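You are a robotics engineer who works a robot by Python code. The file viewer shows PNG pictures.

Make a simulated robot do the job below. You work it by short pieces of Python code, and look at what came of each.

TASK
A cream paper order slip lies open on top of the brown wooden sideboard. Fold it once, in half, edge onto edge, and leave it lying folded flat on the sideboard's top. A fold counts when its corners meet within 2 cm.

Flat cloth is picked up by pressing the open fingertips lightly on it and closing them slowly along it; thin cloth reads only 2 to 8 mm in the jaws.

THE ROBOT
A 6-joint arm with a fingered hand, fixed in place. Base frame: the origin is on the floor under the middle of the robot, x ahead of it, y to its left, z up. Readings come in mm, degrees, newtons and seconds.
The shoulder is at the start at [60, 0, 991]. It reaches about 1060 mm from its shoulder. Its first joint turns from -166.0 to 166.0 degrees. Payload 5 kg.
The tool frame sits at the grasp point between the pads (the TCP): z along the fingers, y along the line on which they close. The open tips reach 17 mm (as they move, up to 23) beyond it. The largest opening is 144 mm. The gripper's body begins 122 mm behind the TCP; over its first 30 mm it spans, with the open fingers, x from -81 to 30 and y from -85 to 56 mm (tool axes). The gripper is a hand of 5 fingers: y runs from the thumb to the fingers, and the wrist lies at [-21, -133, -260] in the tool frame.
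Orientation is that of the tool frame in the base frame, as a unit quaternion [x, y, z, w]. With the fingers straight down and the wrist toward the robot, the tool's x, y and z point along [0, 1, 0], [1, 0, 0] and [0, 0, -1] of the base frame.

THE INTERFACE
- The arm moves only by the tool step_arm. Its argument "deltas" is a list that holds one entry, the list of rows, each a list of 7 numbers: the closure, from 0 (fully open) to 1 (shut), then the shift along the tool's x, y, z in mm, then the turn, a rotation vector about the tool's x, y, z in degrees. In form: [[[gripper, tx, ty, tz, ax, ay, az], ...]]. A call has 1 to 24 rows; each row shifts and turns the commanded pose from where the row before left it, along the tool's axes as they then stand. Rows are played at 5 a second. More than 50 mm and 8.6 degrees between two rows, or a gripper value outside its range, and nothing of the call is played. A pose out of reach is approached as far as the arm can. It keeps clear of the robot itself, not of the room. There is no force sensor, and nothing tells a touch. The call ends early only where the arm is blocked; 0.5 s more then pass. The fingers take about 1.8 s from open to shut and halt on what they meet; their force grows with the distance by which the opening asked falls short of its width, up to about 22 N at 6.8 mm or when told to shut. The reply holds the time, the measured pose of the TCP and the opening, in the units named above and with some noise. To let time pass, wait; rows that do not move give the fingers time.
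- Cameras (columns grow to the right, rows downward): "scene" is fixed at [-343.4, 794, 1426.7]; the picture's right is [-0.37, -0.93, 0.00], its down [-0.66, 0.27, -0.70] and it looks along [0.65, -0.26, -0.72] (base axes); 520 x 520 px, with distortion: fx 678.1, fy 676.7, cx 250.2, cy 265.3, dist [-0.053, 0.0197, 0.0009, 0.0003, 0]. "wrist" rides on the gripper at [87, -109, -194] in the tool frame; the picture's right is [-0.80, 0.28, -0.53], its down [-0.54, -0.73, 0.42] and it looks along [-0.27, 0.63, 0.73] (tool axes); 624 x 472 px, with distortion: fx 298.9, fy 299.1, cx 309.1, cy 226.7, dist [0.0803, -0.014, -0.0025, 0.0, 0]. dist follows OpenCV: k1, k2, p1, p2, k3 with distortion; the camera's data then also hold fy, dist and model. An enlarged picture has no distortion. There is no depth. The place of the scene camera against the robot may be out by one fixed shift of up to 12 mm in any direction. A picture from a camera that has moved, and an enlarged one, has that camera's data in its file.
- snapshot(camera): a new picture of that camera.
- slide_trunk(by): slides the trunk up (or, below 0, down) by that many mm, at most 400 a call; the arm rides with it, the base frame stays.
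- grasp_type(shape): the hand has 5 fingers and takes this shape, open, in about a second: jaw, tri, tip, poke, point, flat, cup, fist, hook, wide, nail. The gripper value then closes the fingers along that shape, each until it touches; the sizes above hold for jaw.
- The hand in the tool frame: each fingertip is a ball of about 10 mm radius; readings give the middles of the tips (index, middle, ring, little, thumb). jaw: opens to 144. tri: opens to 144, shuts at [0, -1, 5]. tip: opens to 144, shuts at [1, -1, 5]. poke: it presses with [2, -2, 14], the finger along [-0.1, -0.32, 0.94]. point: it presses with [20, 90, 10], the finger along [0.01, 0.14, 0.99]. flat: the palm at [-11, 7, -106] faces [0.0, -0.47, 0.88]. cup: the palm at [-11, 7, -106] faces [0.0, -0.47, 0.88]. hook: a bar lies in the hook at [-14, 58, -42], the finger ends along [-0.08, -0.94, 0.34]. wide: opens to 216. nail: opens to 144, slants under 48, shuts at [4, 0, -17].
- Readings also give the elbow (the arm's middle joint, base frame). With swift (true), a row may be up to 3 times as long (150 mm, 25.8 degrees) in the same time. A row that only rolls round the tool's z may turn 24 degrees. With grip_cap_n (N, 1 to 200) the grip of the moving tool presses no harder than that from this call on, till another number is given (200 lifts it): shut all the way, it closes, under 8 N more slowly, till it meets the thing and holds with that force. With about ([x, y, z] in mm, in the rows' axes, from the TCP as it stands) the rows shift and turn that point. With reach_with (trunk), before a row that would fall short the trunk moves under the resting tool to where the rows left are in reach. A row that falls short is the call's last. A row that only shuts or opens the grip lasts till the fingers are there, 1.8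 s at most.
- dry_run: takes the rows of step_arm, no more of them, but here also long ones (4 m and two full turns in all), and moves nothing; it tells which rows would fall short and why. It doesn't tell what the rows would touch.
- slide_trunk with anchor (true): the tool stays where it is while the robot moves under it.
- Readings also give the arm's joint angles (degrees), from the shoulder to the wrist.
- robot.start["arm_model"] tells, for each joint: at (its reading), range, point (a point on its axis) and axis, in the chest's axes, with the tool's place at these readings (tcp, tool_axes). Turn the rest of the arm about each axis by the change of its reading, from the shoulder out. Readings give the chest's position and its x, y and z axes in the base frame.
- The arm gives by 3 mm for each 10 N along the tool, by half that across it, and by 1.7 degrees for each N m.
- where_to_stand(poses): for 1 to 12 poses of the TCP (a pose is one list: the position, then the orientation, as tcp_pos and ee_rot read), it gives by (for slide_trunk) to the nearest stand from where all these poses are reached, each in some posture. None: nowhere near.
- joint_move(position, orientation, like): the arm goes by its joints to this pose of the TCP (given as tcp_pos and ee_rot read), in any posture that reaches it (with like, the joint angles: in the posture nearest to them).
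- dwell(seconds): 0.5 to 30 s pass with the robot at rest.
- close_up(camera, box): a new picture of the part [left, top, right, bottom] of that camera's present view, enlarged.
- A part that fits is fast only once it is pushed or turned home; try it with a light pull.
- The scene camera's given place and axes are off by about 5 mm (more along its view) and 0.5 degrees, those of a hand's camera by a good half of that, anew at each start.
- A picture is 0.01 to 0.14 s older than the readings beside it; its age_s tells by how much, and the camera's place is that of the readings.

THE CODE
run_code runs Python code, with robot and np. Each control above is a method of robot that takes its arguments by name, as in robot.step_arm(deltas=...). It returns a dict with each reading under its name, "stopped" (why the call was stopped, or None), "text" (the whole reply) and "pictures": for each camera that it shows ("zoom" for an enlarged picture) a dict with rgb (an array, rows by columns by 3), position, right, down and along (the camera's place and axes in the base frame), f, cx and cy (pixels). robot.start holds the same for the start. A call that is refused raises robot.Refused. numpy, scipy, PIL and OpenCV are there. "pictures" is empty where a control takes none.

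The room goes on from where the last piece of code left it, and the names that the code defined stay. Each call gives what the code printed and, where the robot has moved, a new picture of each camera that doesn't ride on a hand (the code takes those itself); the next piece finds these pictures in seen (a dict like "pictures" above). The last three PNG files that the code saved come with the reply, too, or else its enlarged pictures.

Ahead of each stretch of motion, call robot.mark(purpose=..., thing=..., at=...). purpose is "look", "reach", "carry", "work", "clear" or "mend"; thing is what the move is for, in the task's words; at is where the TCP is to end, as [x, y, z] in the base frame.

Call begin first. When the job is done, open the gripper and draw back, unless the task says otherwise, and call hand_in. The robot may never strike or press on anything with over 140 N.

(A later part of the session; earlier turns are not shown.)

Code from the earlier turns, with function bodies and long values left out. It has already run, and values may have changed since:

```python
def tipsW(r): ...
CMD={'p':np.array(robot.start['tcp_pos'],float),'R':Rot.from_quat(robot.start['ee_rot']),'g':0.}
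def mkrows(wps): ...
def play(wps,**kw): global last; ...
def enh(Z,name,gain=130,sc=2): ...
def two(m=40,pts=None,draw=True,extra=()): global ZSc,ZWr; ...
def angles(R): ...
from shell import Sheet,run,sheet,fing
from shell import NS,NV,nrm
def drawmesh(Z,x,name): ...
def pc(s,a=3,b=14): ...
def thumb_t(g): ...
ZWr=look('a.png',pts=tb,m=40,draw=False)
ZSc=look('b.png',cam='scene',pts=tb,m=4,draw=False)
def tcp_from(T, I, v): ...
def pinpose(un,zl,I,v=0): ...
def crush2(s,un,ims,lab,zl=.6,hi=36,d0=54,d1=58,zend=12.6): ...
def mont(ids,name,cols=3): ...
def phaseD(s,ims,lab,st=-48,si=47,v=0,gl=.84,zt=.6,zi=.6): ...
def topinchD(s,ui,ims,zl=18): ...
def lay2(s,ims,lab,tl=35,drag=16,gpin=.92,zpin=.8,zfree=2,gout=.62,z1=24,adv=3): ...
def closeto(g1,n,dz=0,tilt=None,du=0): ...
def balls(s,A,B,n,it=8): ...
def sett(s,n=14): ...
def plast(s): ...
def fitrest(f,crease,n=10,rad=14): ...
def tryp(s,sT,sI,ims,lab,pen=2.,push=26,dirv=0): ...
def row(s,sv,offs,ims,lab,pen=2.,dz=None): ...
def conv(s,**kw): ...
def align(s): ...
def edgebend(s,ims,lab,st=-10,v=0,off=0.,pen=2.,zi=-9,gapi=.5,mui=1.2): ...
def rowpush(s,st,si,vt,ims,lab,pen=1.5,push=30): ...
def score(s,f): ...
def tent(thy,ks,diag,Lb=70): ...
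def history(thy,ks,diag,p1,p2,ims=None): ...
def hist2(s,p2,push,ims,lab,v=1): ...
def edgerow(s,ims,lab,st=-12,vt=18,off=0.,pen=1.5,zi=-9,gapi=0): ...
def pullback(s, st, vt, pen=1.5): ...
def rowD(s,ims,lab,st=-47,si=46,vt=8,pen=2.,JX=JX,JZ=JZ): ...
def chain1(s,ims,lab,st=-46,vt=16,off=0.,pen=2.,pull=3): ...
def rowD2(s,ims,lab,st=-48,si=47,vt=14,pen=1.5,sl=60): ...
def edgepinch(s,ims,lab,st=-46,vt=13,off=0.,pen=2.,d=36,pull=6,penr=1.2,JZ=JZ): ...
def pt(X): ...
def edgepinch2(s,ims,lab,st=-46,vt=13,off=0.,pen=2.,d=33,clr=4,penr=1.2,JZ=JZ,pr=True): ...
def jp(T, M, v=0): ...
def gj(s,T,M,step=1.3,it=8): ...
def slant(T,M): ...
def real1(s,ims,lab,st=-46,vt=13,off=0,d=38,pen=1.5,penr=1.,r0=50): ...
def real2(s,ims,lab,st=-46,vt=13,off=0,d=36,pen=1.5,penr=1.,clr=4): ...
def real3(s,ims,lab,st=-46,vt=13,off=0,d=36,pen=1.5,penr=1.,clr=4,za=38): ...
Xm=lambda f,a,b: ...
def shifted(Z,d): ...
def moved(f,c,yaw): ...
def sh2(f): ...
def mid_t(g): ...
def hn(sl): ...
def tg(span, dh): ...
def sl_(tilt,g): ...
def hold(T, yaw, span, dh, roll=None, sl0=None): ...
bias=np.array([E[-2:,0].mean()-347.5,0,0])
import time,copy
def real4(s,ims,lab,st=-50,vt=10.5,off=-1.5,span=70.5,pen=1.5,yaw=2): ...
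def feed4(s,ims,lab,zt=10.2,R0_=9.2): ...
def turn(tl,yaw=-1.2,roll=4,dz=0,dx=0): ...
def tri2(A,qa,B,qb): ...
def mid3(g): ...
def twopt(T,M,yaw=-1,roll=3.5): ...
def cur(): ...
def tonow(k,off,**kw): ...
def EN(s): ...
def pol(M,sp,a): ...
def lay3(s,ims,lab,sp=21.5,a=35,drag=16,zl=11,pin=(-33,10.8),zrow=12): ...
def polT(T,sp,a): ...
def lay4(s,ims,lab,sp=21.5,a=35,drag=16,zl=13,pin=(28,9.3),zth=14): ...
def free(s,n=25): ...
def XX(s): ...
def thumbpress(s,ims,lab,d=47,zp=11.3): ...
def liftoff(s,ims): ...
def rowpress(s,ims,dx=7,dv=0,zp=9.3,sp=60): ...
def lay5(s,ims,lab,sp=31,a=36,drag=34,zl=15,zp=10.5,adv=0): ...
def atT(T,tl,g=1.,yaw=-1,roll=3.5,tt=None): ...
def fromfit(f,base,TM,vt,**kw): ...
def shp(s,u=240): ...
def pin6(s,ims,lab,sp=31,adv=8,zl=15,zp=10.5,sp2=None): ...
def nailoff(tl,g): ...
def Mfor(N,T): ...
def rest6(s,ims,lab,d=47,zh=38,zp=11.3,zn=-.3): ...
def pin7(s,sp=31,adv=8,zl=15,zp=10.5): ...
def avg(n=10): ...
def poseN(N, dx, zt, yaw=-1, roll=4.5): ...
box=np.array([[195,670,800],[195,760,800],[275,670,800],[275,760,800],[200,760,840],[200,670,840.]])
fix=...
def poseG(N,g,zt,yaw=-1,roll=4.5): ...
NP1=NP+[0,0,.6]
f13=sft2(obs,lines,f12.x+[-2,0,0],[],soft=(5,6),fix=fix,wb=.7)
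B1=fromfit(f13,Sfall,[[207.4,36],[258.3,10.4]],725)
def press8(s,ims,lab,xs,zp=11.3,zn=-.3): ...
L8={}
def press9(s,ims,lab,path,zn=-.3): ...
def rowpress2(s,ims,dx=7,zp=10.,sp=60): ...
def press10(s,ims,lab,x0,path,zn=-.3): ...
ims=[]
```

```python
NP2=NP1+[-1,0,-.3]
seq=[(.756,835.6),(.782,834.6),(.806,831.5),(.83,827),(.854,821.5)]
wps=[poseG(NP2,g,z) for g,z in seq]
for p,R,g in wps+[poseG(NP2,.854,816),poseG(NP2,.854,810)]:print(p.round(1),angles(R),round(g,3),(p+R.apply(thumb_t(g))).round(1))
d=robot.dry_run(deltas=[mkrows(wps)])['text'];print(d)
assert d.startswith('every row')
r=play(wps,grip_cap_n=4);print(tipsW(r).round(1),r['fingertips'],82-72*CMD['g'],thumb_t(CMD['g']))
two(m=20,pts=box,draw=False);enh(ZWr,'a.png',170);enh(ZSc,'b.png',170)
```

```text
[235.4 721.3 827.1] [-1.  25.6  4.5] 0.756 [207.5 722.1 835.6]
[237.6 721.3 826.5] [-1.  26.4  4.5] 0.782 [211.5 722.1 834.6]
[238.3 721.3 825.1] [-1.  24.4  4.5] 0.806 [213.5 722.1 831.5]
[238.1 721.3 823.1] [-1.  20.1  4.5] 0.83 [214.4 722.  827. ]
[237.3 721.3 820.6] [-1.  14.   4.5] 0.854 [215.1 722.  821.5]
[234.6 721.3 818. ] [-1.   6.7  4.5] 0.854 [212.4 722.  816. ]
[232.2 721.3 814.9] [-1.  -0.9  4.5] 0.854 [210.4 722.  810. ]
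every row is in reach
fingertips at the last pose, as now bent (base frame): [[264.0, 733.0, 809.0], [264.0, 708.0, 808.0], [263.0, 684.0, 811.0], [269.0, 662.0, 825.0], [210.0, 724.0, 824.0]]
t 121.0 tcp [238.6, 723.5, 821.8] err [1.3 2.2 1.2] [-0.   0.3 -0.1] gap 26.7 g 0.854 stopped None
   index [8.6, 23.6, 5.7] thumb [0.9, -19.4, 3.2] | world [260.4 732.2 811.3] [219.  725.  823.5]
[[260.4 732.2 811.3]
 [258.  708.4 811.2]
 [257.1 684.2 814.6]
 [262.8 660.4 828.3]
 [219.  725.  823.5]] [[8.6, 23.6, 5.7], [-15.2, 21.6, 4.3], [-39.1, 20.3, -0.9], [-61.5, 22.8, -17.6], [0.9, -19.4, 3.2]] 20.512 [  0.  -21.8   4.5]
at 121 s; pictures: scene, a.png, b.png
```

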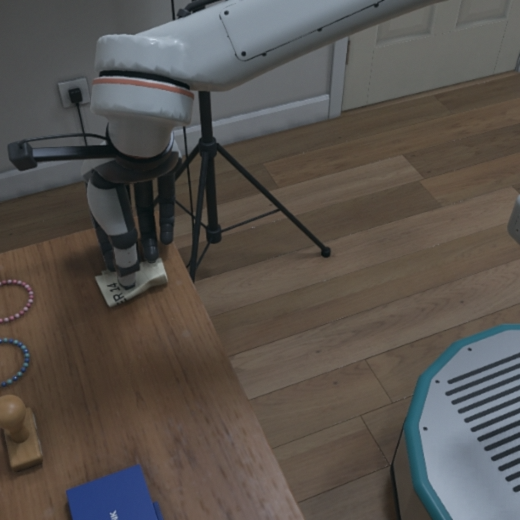

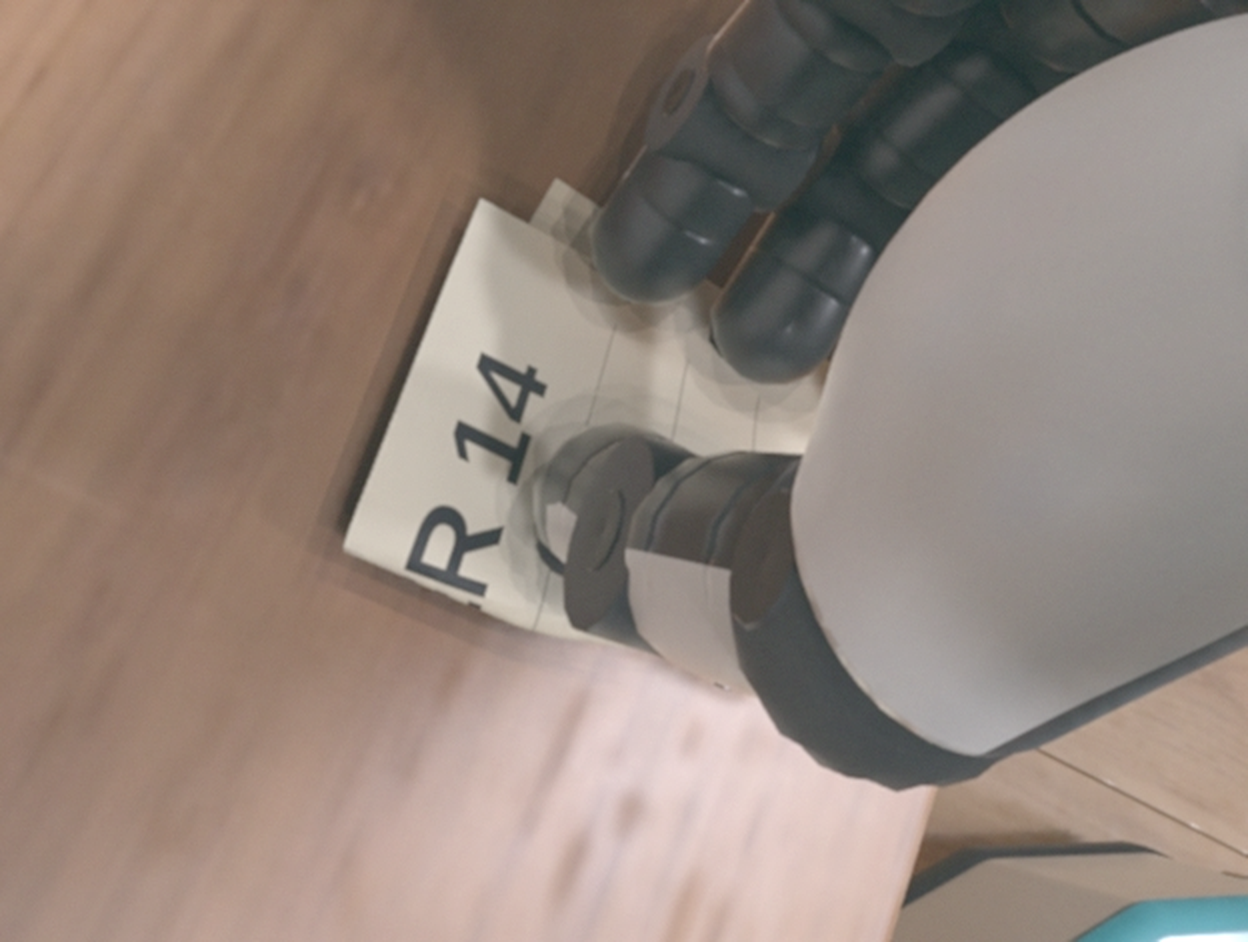

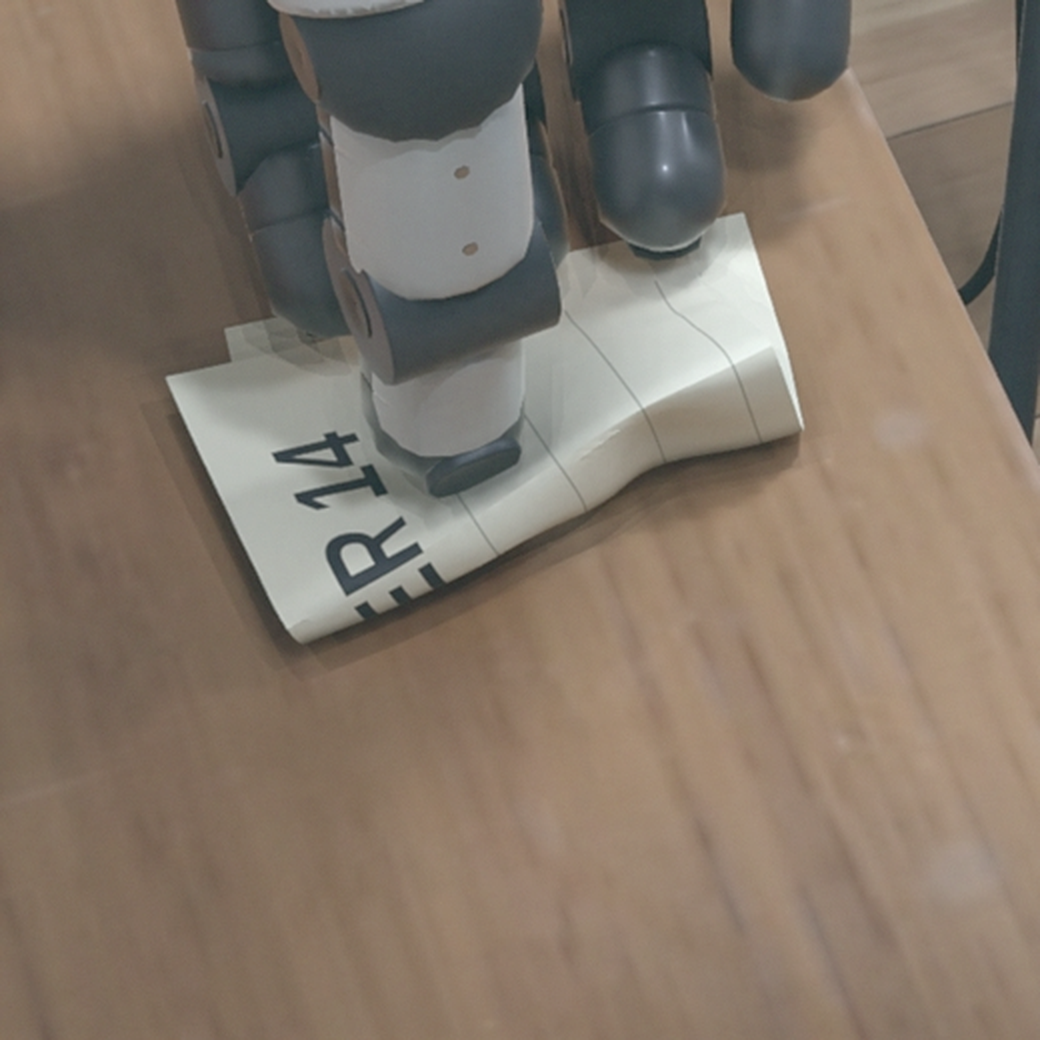

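```python
Zs=shifted(ZSc,bias)
print('+s far',tri2(ZWr,(481,198),Zs,(166,377)),'-s far',tri2(ZWr,(557,179),Zs,(225,328)),'R tl',tri2(ZWr,(406,568),Zs,(349,597)),'R bl',tri2(ZWr,(485,598),Zs,(422,552)))
obs=[(ZWr,(481,198),(63.5,38.1)),(Zs,(166,377),(63.5,38.1)),(ZWr,(557,179),(-63.5,38.1)),(Zs,(225,328),(-63.5,38.1)),(Zs,(744,212),(-63.5,-38.1)),(ZWr,(406,568),(8.2,28)),(Zs,(349,597),(8.2,28)),(ZWr,(485,598),(8.2,16.3)),(Zs,(422,552),(8.2,16.3)),(Zs,(355,609),(5.3,28)),(ZWr,(615,329),(56,9.1)),(ZWr,(685,363),(56,-4.6)),(Zs,(656,282),(56,-32)),(ZWr,(758,397),(56,-18.3)),(Zs,(566,311),(56,-18.3)),(Zs,(802,428),(-15.9,-38.1)),(Zs,(762,443),(-15.9,-32)),(Zs,(665,463),(-15.9,-18.3)),(Zs,(772,347),(7.9,-38.1)),(Zs,(734,365),(7.9,-32)),(Zs,(643,409),(7.9,-18.3)),(Zs,(286,628),(7.9,38.1))]
lines=[(ZWr,q,38.1) for q in[(445,290),(405,390),(368,480),(344,548),(530,222)]]+[(Zs,q,38.1) for q in[(200,455),(235,530),(268,597),(300,642),(232,362)]]+[(ZWr,q,9.1) for q in[(602,375),(588,423),(545,590),(535,628)]]+[(ZWr,q,-4.6) for q in[(675,435)]]+[(ZWr,q,-18.3) for q in[(752,448)]]+[(Zs,q,-32) for q in[(672,309),(700,328),(724,348),(750,410)]]+[(Zs,q,-18.3) for q in[(590,340),(620,378),(655,437)]]+[(Zs,q,-4.6) for q in[(527,416),(555,455),(575,488),(585,511)]]+[(Zs,q,9.1) for q in[(460,495),(482,530),(499,555)]]
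f14=sft2(obs,lines,f13.x,[],soft=(5,6,8,9),fix=fix,wb=.7)
Q=f14.x.reshape(NS,NV,3);print(Q[:,[0,5,6,10]][:,:,[0,2]].transpose(1,2,0).round(0).reshape(8,-1)-np.array([257,800]*4)[:,None]);print(Q[[0,8,16]][:,[0,10],1].round())
pc(f14,1,16);drawmesh(Zs,f14.x,'b.png')
s=copy.deepcopy(B1);P=s.P;N=s.TM[1]+nailoff(P[3],P[4]);N[1]=-.3
for T in((214,35),(217,29),(219,23.5)):gj(s,T,Mfor(N,T))
B2=fromfit(f14,s,[[219,23.5],[258.3,10.6]],725);shp(B2,257)
ims=[]
for lab,path in(('a',[(216.5,17.5,0),(214.3,11.3,0)]),('b',[(218.5,17.5,0),(218,11.3,0)]),('c',[(215,17.5,0),(211,11.3,0)])):
    s=copy.deepcopy(B2);press9(s,ims,lab,path);liftoff(s,ims);rowpress2(s,ims);L8[lab]=s
sheet(ims,'a.png',4)
```

```text
+s far (array([257.7, 758.1, 803.7]), np.float64(2.5)) -s far (array([268.1, 747.8, 799.2]), np.float64(2.4)) R tl (array([203.6, 744.7, 808.2]), np.float64(2.5)) R bl (array([204.2, 733.6, 812. ]), np.float64(2.2))
rms 0.81
[[  3.  -5. -13. -20. -28. -36. -41. -45. -48. -44. -36. -28. -22. -17. -12.  -5.   3.]
 [  2.   2.   2.   4.   6.   8.   2.   9.  16.  23.  22.  20.  15.   8.   2.   1.   3.]
 [  7.  -1.  -9. -17. -25. -32. -39. -46. -52. -50. -42. -34. -27. -21. -14.  -7.   1.]
 [  1.   1.   1.   2.   4.   5.   0.   3.   9.  16.  15.  14.  10.   5.   1.   0.   2.]
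 [  7.   0.  -8. -16. -24. -32. -39. -46. -53. -51. -43. -36. -29. -22. -15.  -7.   1.]
 [  0.   1.   1.   2.   3.   4.   0.   3.   7.  14.  14.  12.   9.   4.   1.   0.   2.]
 [ 10.   2.  -6. -14. -22. -30. -38. -45. -53. -55. -47. -39. -32. -24. -16.  -8.   0.]
 [  0.  -1.   0.   0.   0.   0.   0.   0.  -1.   7.   9.   9.   8.   8.   6.   5.   5.]]
[[672. 748.]
 [678. 752.]
 [683. 758.]]
[[  5.   4.   1.  -1. -60. 100.   4.  53.  61.  12.  15.  20.  -7. -32. -22.]
 [  3.   3.   2.  -0. -49.  79.  10.  58.  75.   8.  13.  18.  -4. -30. -32.]
 [  2.   3.   2.   0. -38.  59.  12.  67.  80.   6.  16.  12. -13. -18. -24.]
 [  3.   3.   2.   0. -24.  40.  -2.  76.  79.   9.  19.   2.  -7.  -7.  -4.]
 [  7.   1.   0.   0.  -1.  21.  -1.  86.  87.   8.  11.  -4.  20.  -3.   0.]]
[[  4.  -4. -11. -19. -27. -35. -42. -47. -50. -45. -38. -31. -24. -18. -11.  -3.   5.]
 [  1.   1.   2.   3.   4.   5.   3.  10.  16.  22.  21.  17.  12.   8.   4.   2.   2.]
 [  7.  -1.  -9. -17. -24. -32. -40. -46. -53. -51. -43. -36. -29. -22. -14.  -7.   1.]
 [  1.   0.   1.   1.   2.   3.   1.   6.  10.  17.  16.  12.   8.   5.   3.   2.   2.]
 [ 10.   2.  -6. -14. -22. -30. -38. -46. -53. -56. -48. -41. -33. -26. -18. -10.  -2.]
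 [  1.   1.   1.   1.   1.   1.   1.   2.   3.  10.  11.   9.   6.   4.   3.   2.   2.]]
a thumb [-0.9  5.7 12.5] fold [199. 201. 202. 201.]
[[-33.  53. -10. 105.  30.   0.   0.]
 [-16.  50. -11.  96.  48.  -2.   0.]
 [ -7.  47.  -9.  84.  72.  -6.   0.]
 [ -1.  41.   6.  64.  92.  -1.   0.]
 [ -5.  38.  -0.  65. 110.   0.   0.]]
free [ 5.2 10.4 16. ] [-0.  -3.7 -7.7]
[[ -2. -33.  51. -10. 103.  33.   0.   0.]
 [  0. -16.  48. -11.  96.  60.  -2.   0.]
 [  0.  -7.  47.  -9.  84.  99.  -6.   0.]
 [  0.  -1.  41.   6.  64.  92.  -1.   0.]
 [  0.  -5.  38.  -0.  65. 108.   4.   0.]]
free [ 5.2 10.4 16. ] [-0.2 -3.9 -7.9]
b thumb [-0.6  5.4 11.5] fold [201. 201. 202. 202.]
[[-33.  58.  -0.  96.  30.  -8.   0.]
 [-16.  52. -11.  89.  44. -13.   0.]
 [ -7.  51.  -9.  81.  66.  -5.   0.]
 [ -1.  41.   6.  64.  84.   0.   0.]
 [ -5.  38.  -0.  65.  99.   0.   0.]]
free [ 9.2 10.  17.6] [-1.1  3.3  7.8]
[[ -2. -33.  58.  -0. 120.  30.  -8.   0.]
 [  0. -16.  52. -11. 114.  46. -11.   0.]
 [  0.  -7.  48.  -9. 106.  66.  -6.   0.]
 [  0.  -1.  41.   6.  96.  84.  -5.   0.]
 [  0.  -5.  38.  -0.  86.  99.  -9.   0.]]
free [13.3 12.3 15.5] [-0.4  3.2  6.6]
c thumb [ 0.3  7.4 14.9] fold [198. 201. 202. 199.]
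[[-33.  51. -10. 100.  30.   0.   0.]
 [-16.  47. -11.  88.  60.   0.   0.]
 [ -7.  43.  -9.  75.  86.  -1.   0.]
 [ -1.  40.   6.  62. 107.  -5.   0.]
 [ -5.  38.  -0.  65. 128. -12.   0.]]
free [ 8.5 10.1 17. ] [-0.1  4.3  8.6]
[[ -2. -33.  51. -10. 117.  30.   0.   0.]
 [  0. -16.  47. -11. 109.  62.  -3.   0.]
 [  0.  -7.  43.  -9.  96. 103.  -6.   0.]
 [  0.  -1.  40.   6.  88. 108.  -9.   0.]
 [  0.  -5.  38.  -0.  75. 129. -11.   0.]]
free [ 8.9 11.5 12.6] [-0.   4.5  9. ]
at 121 s; pictures: b.png, a.png
```

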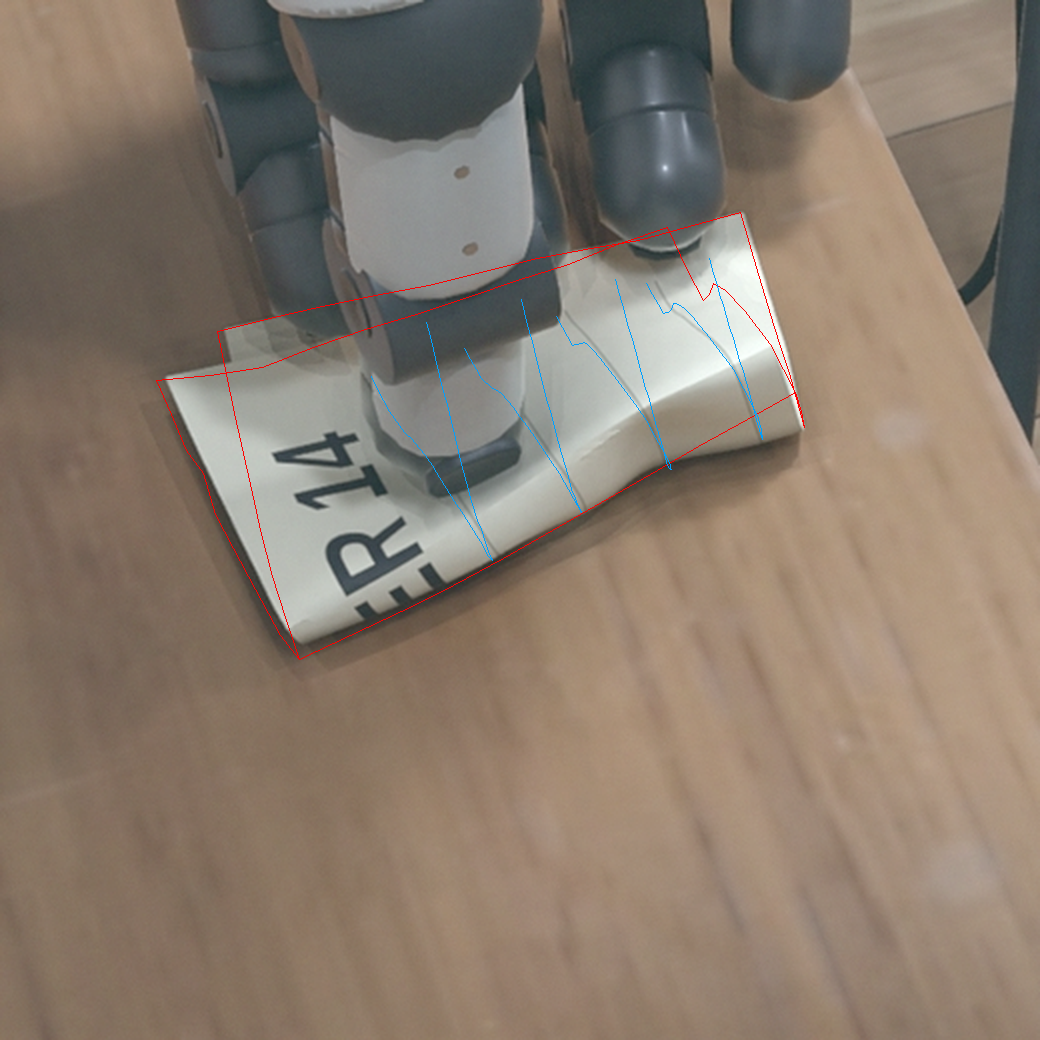

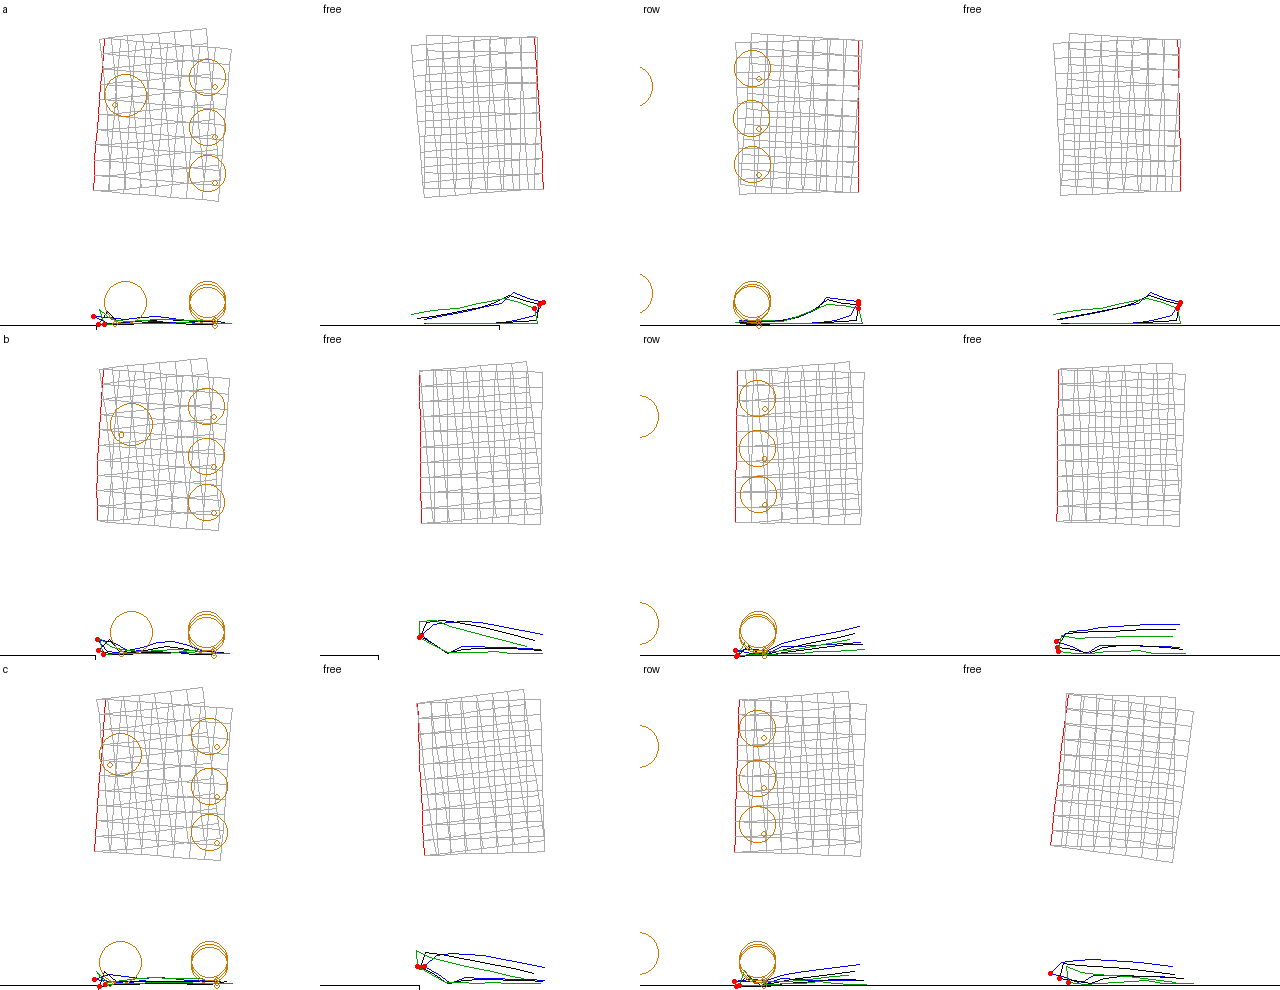

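```python
def free(s,n=25):
    s.F=None;s.v=0*s.x
    for _ in range(n):s.step([]);s.v*=.3
def rowpress2(s,ims,dx=6,zp=10.,sp=60):
    align(s);rowpress(s,ims,dx=dx,zp=zp)
s=copy.deepcopy(B2);ims=[];press9(s,ims,'back',[(215,29,0),(208,32,0)]);B3=s;shp(s,257)
for lab,path in(('a',[(208,29,0),(210,21,0),(212,11.3,0)]),('b',[(210,32,0),(211,29,0),(213,21,0),(214,11.3,0)]),('c',[(209,29,0),(213,21,0),(216,11.3,0)]),('d',[(210,32,0),(210,29,0),(210,21,0),(210,11.3,0)])):
    s=copy.deepcopy(B3);press9(s,ims,lab,path);liftoff(s,ims);rowpress2(s,ims);L8[lab]=s
sheet(ims[1:],'a.png',4)
```

```text
back thumb [-0.4  6.1 11.8] fold [207. 206. 205. 204.]
[[-33.  86. -10.  41.  30.   0.   0.]
 [-16.  82. -11.  46.  39.   0.   0.]
 [ -7.  73.  -9.  55.  50.   0.   0.]
 [ -1.  41.   6.  62.  58.   0.   0.]
 [ -5.  38.  -0.  65.  71.   0.   0.]]
[[  5.  -3. -11. -19. -27. -35. -42. -46. -50. -45. -37. -30. -23. -17. -11.  -3.   5.]
 [  1.   1.   1.   2.   3.   4.   1.   7.  14.  21.  20.  17.  13.   8.   3.   2.   2.]
 [  7.  -1.  -8. -16. -24. -32. -40. -45. -51. -49. -41. -33. -26. -19. -13.  -6.   1.]
 [  1.   0.   1.   2.   3.   3.   1.   7.  12.  19.  21.  20.  16.  12.   8.   3.   2.]
 [ 10.   2.  -6. -14. -21. -29. -37. -44. -52. -53. -45. -37. -30. -22. -15.  -9.  -2.]
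 [  1.   1.   1.   2.   1.   2.   2.   6.   9.  17.  20.  20.  19.  16.  12.   8.   4.]]
a thumb [-0.5  6.1 12.3] fold [202. 204. 204. 206.]
[[-33.  86. -10.  80.  30.   0.   0.]
 [-16.  82. -11.  88.  26.   0.   0.]
 [ -7.  73.  -9. 131.  27.   0.   0.]
 [ -1.  41.   6. 132.  58.  -4. -26.]
 [ -5.  38.  -0. 113.  71.  -9. -80.]]
free [11.3  8.8 18.7] [-8.4 -4.8 -0.4]
[[ -2. -33.  73. -10. 118.  30.   0.   0.]
 [  0. -16.  63. -11. 129.  26.   0.   0.]
 [  0.  -7.  56.  -9. 132.  26.   0.   0.]
 [  0.  -1.  41.   6. 132.  55.  -4. -26.]
 [  0.  -5.  38.  -0. 122.  69.  -9. -73.]]
free [ 4.5  4.9 13.3] [-2.8 -0.1  3.2]
b thumb [-0.   6.1 12.2] fold [202. 203. 204. 205.]
[[-33.  86. -10.  76.  30.   0.   0.]
 [-16.  82. -11.  92.  26.   0.   0.]
 [ -7.  70.  -9. 130.  39.   0.   0.]
 [ -1.  41.   6. 124.  58.  -3. -21.]
 [ -5.  38.  -0. 107.  71.  -9. -63.]]
free [20.3 17.9 22.3] [-7.6 -3.8  0.2]
[[ -2. -33.  75. -10. 131.  30.   0.   0.]
 [  0. -16.  68. -11. 131.  26.   0.   0.]
 [  0.  -7.  58.  -9. 132.  39.   0.   0.]
 [  0.  -1.  41.   6. 129.  50.  -3. -21.]
 [  0.  -5.  38.  -0. 123.  55.  -9. -63.]]
free [ 4.4  3.7 12.6] [-3.3 -1.   1.8]
c thumb [ 0.1  6.  10.9] fold [207. 208. 209. 210.]
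[[-51.  86. -10.  77.  30.   0.   0.]
 [-24.  82. -11.  89.  24.   0.   0.]
 [ -7.  73.  -9. 124.  18.   0.   0.]
 [ -1.  41.   6. 133.  58.  -9.   0.]
 [ -5.  38.  -0. 103.  71. -34. -30.]]
free [15.6 14.2 22.3] [-5.7 -2.6  0.8]
[[ -2. -51.  53.   5. 124.  30.   0.   0.]
 [  0. -24.  51.  -4. 127.  24.   0.   0.]
 [ -3.  -7.  49.  -8. 132.  18.   0.   0.]
 [ -3.  -1.  41.   6. 133.  49.  -9.   0.]
 [ -9.  -5.  38.  -0. 128.  64. -34. -30.]]
free [ 2.7  3.7 12. ] [-1.3  0.3  2.5]
d thumb [ 0.1  5.9 11.8] fold [202. 202. 202. 204.]
[[-33.  86. -10.  74.  30.   0.   0.]
 [-16.  78. -11.  85.  28.   0.   0.]
 [ -7.  64.  -9. 127.  35.   0.   0.]
 [ -1.  41.   6. 129.  58.   0.   0.]
 [ -5.  38.  -0. 111.  71.  -5.   0.]]
free [15.  14.6 20.6] [-7.  -4.1 -0.8]
[[ -2. -33.  70. -10. 131.  30.   0.   0.]
 [  0. -16.  65. -11. 131.  28.   0.   0.]
 [  0.  -7.  58.  -9. 132.  26.   0.   0.]
 [  0.  -1.  41.   6. 132.  48.   0.   0.]
 [  0.  -5.  38.  -0. 131.  52.  -5.   0.]]
free [ 4.2  3.9 12.4] [-2.9 -0.7  2.1]
at 121 s; pictures: a.png
```

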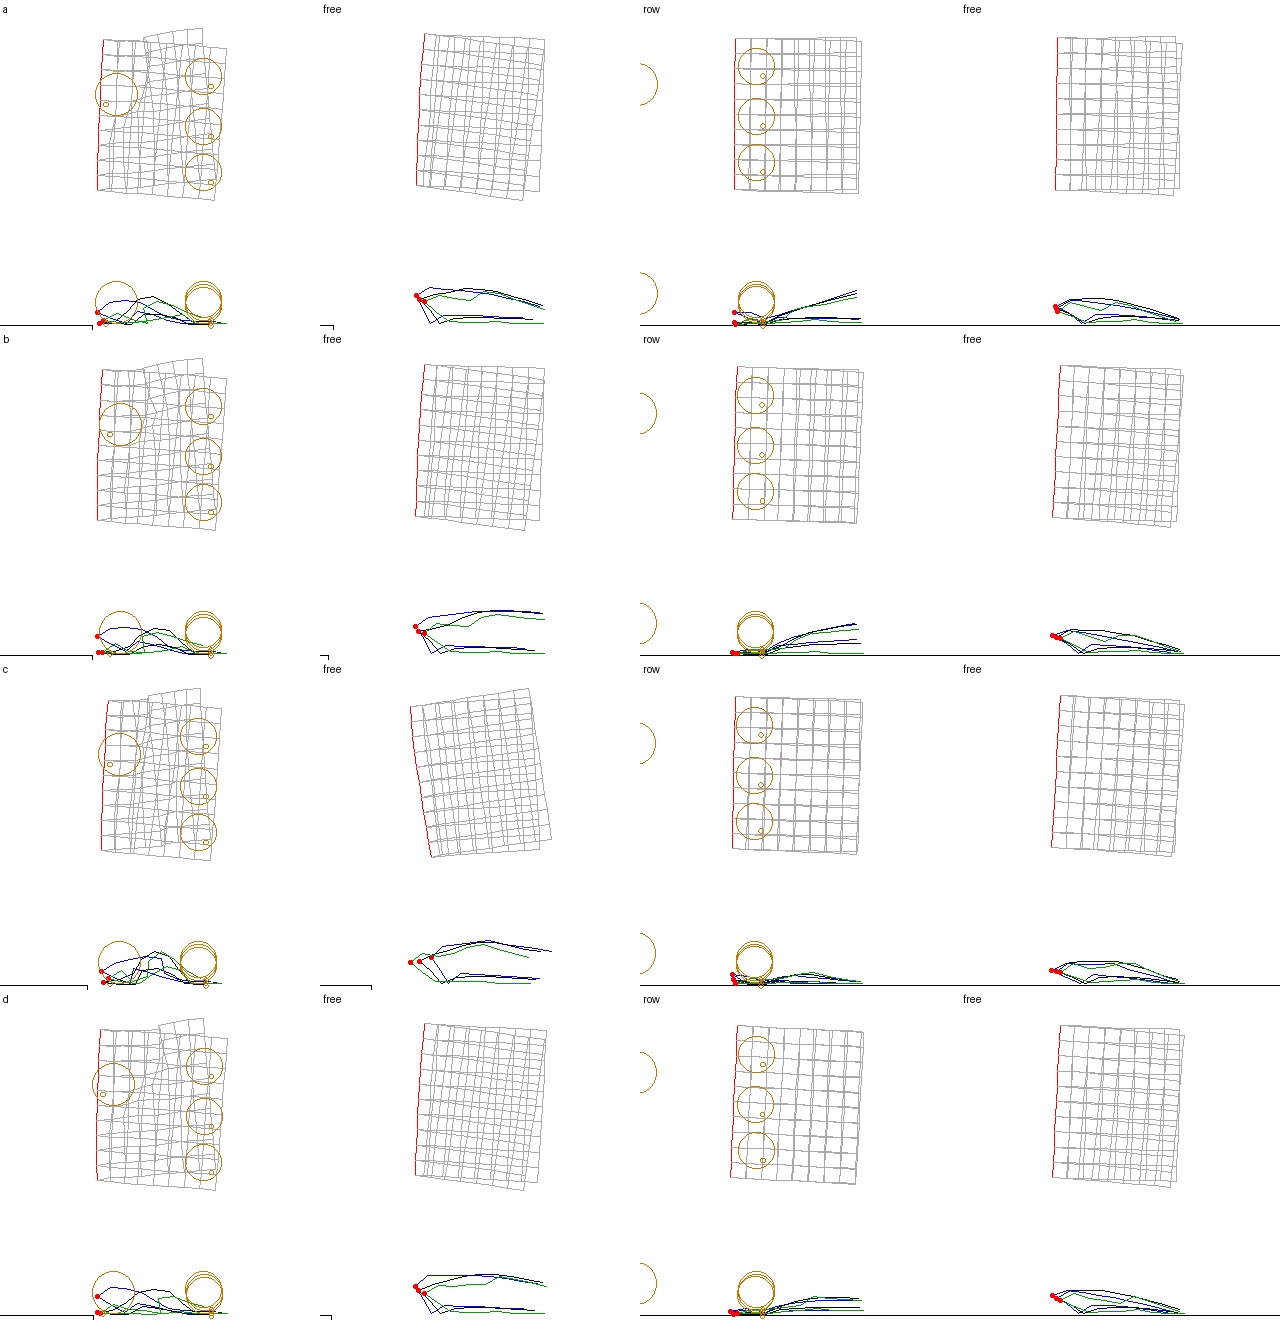

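```python
seq=[(.83,826.5),(.803,830.7),(.775,833)]
wps=[poseG(NP2,g,z) for g,z in seq]
for p,R,g in wps:print(p.round(1),angles(R),round(g,3),(p+R.apply(thumb_t(g))).round(1))
robot.mark(purpose='mend',thing='cream paper order slip',at=[float(x) for x in wps[-1][0]])
r=play(wps,grip_cap_n=4);print(tipsW(r).round(1),r['fingertips'],82-72*CMD['g'],thumb_t(CMD['g']))
two(m=20,pts=box,draw=False);enh(ZWr,'a.png',170);enh(ZSc,'b.png',170)
```

```text
[237.8 721.3 822.9] [-1.  19.4  4.5] 0.83 [214.1 722.  826.5]
[237.5 721.3 824.8] [-1.  23.1  4.5] 0.803 [212.3 722.1 830.7]
[235.9 721.3 825.9] [-1.  23.9  4.5] 0.775 [209.  722.1 833. ]
t 122.1 tcp [236.9, 723.7, 826.2] err [1.  2.4 0.3] [-0.2  0.3 -0.3] gap 30.6 g 0.775 stopped None
   index [8.8, 26.1, 5.8] thumb [0.6, -27.3, 5.0] | world [258.9 732.7 811.1] [209.9 725.1 832.6]
[[258.9 732.7 811.1]
 [258.7 707.5 809.5]
 [259.7 685.3 812.6]
 [268.9 660.8 824.7]
 [209.9 725.1 832.6]] [[8.8, 26.1, 5.8], [-16.4, 26.9, 5.1], [-38.2, 26.8, -0.2], [-61.3, 30.6, -17.1], [0.6, -27.3, 5.0]] 26.199999999999996 [  0.  -27.5   4.4]
at 122 s; pictures: scene, a.png, b.png
```

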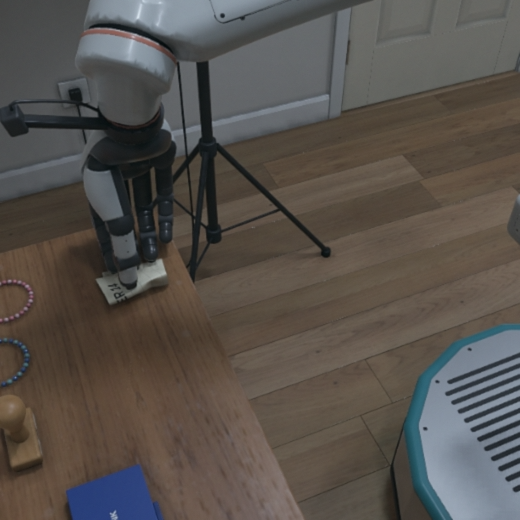

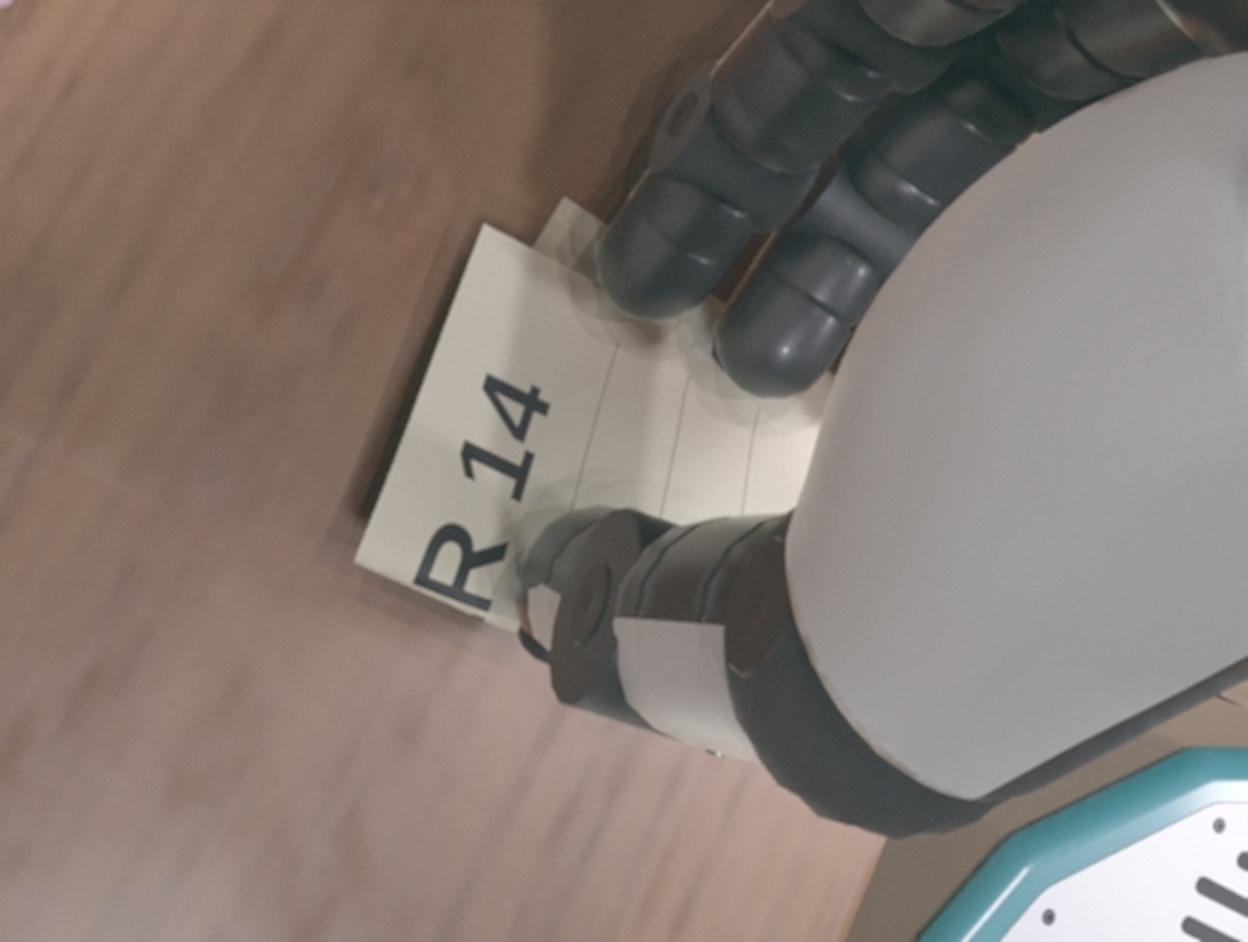

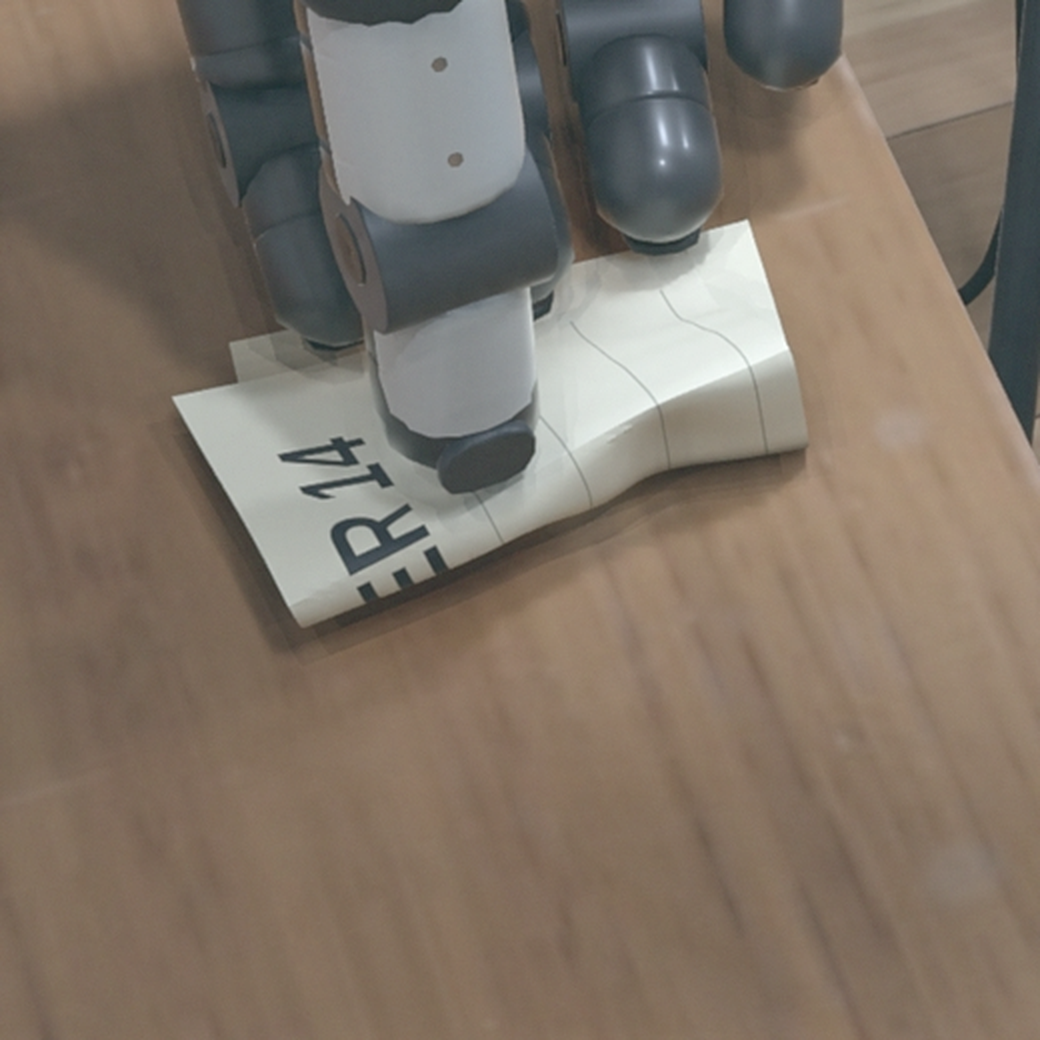

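```python
Zs=shifted(ZSc,bias)
print('+s far',tri2(ZWr,(485,222),Zs,(172,397)),'-s far',tri2(ZWr,(566,198),Zs,(230,344)),'R tl',tri2(ZWr,(414,581),Zs,(350,576)),'R bl',tri2(ZWr,(488,612),Zs,(430,536)))
obs=[(ZWr,(485,222),(63.5,38.1)),(Zs,(172,397),(63.5,38.1)),(ZWr,(566,198),(-63.5,38.1)),(Zs,(230,344),(-63.5,38.1)),(Zs,(748,219),(-63.5,-38.1)),(ZWr,(414,581),(8.2,28)),(Zs,(350,576),(8.2,28)),(ZWr,(488,612),(8.2,16.3)),(Zs,(430,536),(8.2,16.3)),(Zs,(357,589),(5.3,28)),(ZWr,(616,345),(56,9.1)),(ZWr,(687,377),(56,-4.6)),(Zs,(662,291),(56,-32)),(ZWr,(757,409),(56,-18.3)),(Zs,(571,322),(56,-18.3)),(Zs,(807,447),(-15.9,-38.1)),(Zs,(767,454),(-15.9,-32)),(Zs,(669,470),(-15.9,-18.3)),(Zs,(788,350),(7.9,-38.1)),(Zs,(750,365),(7.9,-32)),(Zs,(658,405),(7.9,-18.3)),(Zs,(290,605),(7.9,38.1))]
lines=[(ZWr,q,38.1) for q in[(450,310),(410,410),(375,505),(355,560),(533,245)]]+[(Zs,q,38.1) for q in[(205,462),(240,520),(272,577),(302,626),(238,381)]]+[(ZWr,q,9.1) for q in[(603,395),(588,455),(574,508)]]+[(ZWr,q,-4.6) for q in[(676,450),(663,512)]]+[(ZWr,q,-18.3) for q in[(751,460),(745,512)]]+[(Zs,q,-32) for q in[(679,317),(715,332),(740,352),(760,410)]]+[(Zs,q,-18.3) for q in[(590,342),(625,368),(648,392),(665,440)]]+[(Zs,q,-4.6) for q in[(543,418),(569,450),(586,485),(592,505)]]+[(Zs,q,9.1) for q in[(476,493),(494,523),(503,545)]]
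f15=sft2(obs,lines,f13.x,[],soft=(5,6,8,9),fix=fix,wb=.7)
Q=f15.x.reshape(NS,NV,3);print(Q[:,[0,5,6,10]][:,:,[0,2]].transpose(1,2,0).round(0).reshape(8,-1)-np.array([257,800]*4)[:,None]);print(Q[[0,8,16]][:,[0,10],1].round())
pc(f15,1,16)
B4=fromfit(f15,B3,[[209.9,32.6],[258.7,10.6]],725);shp(B4,257)
ims=[]
for lab,path in(('a',[(209.5,29,0),(209,21,0),(208.5,11.3,0)]),('b',[(210,29,0),(210.5,21,0),(211.5,11.3,0)]),('c',[(209,29,0),(207.5,21,0),(206,11.3,0)])):
    s=copy.deepcopy(B4);press9(s,ims,lab,path);liftoff(s,ims);rowpress2(s,ims);L8[lab]=s
sheet(ims,'a.png',4)
```

```text
+s far (array([253.7, 757.3, 803.9]), np.float64(0.5)) -s far (array([264.2, 746.9, 800.3]), np.float64(0.2)) R tl (array([201.2, 743.1, 815.4]), np.float64(0.4)) R bl (array([202. , 731.6, 817.5]), np.float64(0.5))
rms 0.34
[[  0.  -8. -16. -24. -32. -39. -45. -46. -47. -47. -40. -33. -27. -21. -15.  -7.   1.]
 [  3.   3.   4.   5.   6.   8.   2.  10.  17.  25.  22.  18.  13.   8.   3.   1.   2.]
 [  3.  -4. -12. -20. -28. -35. -41. -48. -53. -53. -45. -38. -31. -24. -17. -10.  -2.]
 [  0.   1.   3.   4.   6.   8.   3.   6.  13.  21.  19.  16.  12.   9.   4.   1.   2.]
 [  4.  -4. -11. -19. -27. -35. -41. -48. -54. -54. -46. -39. -32. -25. -18. -10.  -2.]
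 [  0.   1.   3.   4.   6.   8.   3.   7.  12.  19.  18.  15.  12.   8.   4.   2.   2.]
 [  7.  -1.  -9. -16. -24. -32. -40. -48. -56. -57. -50. -42. -34. -27. -19. -11.  -4.]
 [  0.   0.   1.   3.   4.   5.   5.   6.   6.  14.  16.  16.  13.  11.   8.   6.   5.]]
[[672. 747.]
 [677. 751.]
 [682. 757.]]
[[  3.   0.   0.  -1. -57. 136.  -5.   6. 109.  10.   5.   1.  -4. -13. -23.]
 [  1.   1.   1.  -1. -60.  99.  27.   7. 103.   9.   7.  -0.   3.  -7. -31.]
 [  2.   2.   1.  -0. -47.  70.   4.  38.  93.  10.   7.  -1.   1.  -7. -21.]
 [  4.   2.   0.  -1. -31.  62. -11.  73.  83.  13.  12.  -2.  -3.  -4.  -5.]
 [  9.   3.  -1.  -2.  -5.  29.  -6.  85.  75.  17.  13.  -1.  -1.  -1.  -3.]]
[[ -2. -10. -17. -25. -33. -41. -48. -51. -54. -50. -42. -34. -26. -20. -13.  -6.   1.]
 [  2.   2.   2.   3.   4.   4.   1.   8.  15.  22.  23.  22.  19.  15.  11.   6.   2.]
 [  2.  -5. -13. -21. -29. -37. -45. -49. -55. -52. -44. -37. -29. -22. -15.  -9.  -2.]
 [  1.   1.   1.   2.   3.   3.   1.   7.  13.  20.  21.  21.  20.  16.  12.   7.   2.]
 [  7.  -1.  -9. -17. -25. -33. -41. -48. -54. -55. -47. -39. -31. -24. -17. -10.  -4.]
 [  1.   1.   1.   2.   1.   1.   2.   6.  10.  18.  20.  21.  20.  18.  14.   9.   5.]]
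a thumb [-2.6  5.6 12.3] fold [195. 197. 198. 200.]
[[-33.  86. -10. 112.  30.   0.   0.]
 [-16.  75. -11. 109.  39.   0.   0.]
 [ -7.  65.  -9. 131.  38.   0.   0.]
 [ -1.  41.   6. 132.  58. -15. -13.]
 [ -5.  38.  -0. 117.  71. -28. -40.]]
free [ 7.2  3.9 15.2] [-6.  -2.9  0.1]
[[ -2. -33.  65. -10. 131.  30.   0.   0.]
 [  0. -16.  62. -11. 131.  39.   0.   0.]
 [  0.  -7.  56.  -9. 132.  37.   0.   0.]
 [  0.  -1.  41.   6. 132.  57. -15. -13.]
 [  0.  -5.  38.  -0. 122.  68. -28. -40.]]
free [ 3.6  2.5 12. ] [-2.7 -1.   0.9]
b thumb [-2.7  5.3 11.2] fold [197. 199. 200. 202.]
[[-33.  86. -10. 100.  30.   0.   0.]
 [-16.  82. -11. 117.  38.   0.   0.]
 [ -7.  73.  -9. 131.  38.   0.   0.]
 [ -1.  41.   6. 124.  58.   0.  -4.]
 [ -5.  38.  -0. 107.  71.  -7. -23.]]
free [12.3  8.6 16.8] [-9.  -5.7 -2.1]
[[ -2. -33.  73. -10. 131.  30.   0.   0.]
 [  0. -16.  65. -11. 131.  38.   0.   0.]
 [  0.  -7.  57.  -9. 132.  38.   0.   0.]
 [  0.  -1.  41.   6. 129.  57.  -1.  -4.]
 [  0.  -5.  38.  -0. 123.  65.  -7. -23.]]
free [ 4.3  3.1 12.3] [-3.3 -1.2  1. ]
c thumb [-2.4  5.6 13.4] fold [194. 196. 198. 199.]
[[-33.  86. -10. 122.  30.   0.   0.]
 [-16.  69. -11. 109.  36.   0.   0.]
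 [ -7.  59.  -9. 131.  43.  -1.   0.]
 [ -1.  41.   6. 132.  61.  -8. -18.]
 [ -5.  38.  -0. 116.  76. -11. -50.]]
free [ 8.8  8.2 15.6] [-6.5 -4.1 -1.4]
[[ -2. -33.  57. -10. 131.  30.   0.   0.]
 [  0. -16.  57. -11. 131.  36.   0.   0.]
 [  0.  -7.  52.  -9. 132.  41.  -1.   0.]
 [  0.  -1.  41.   6. 132.  55.  -8. -18.]
 [  0.  -5.  38.  -0. 121.  63. -11. -50.]]
free [ 2.4  2.2 11.4] [-1.6 -0.4  1.1]
at 122 s; pictures: a.png
```

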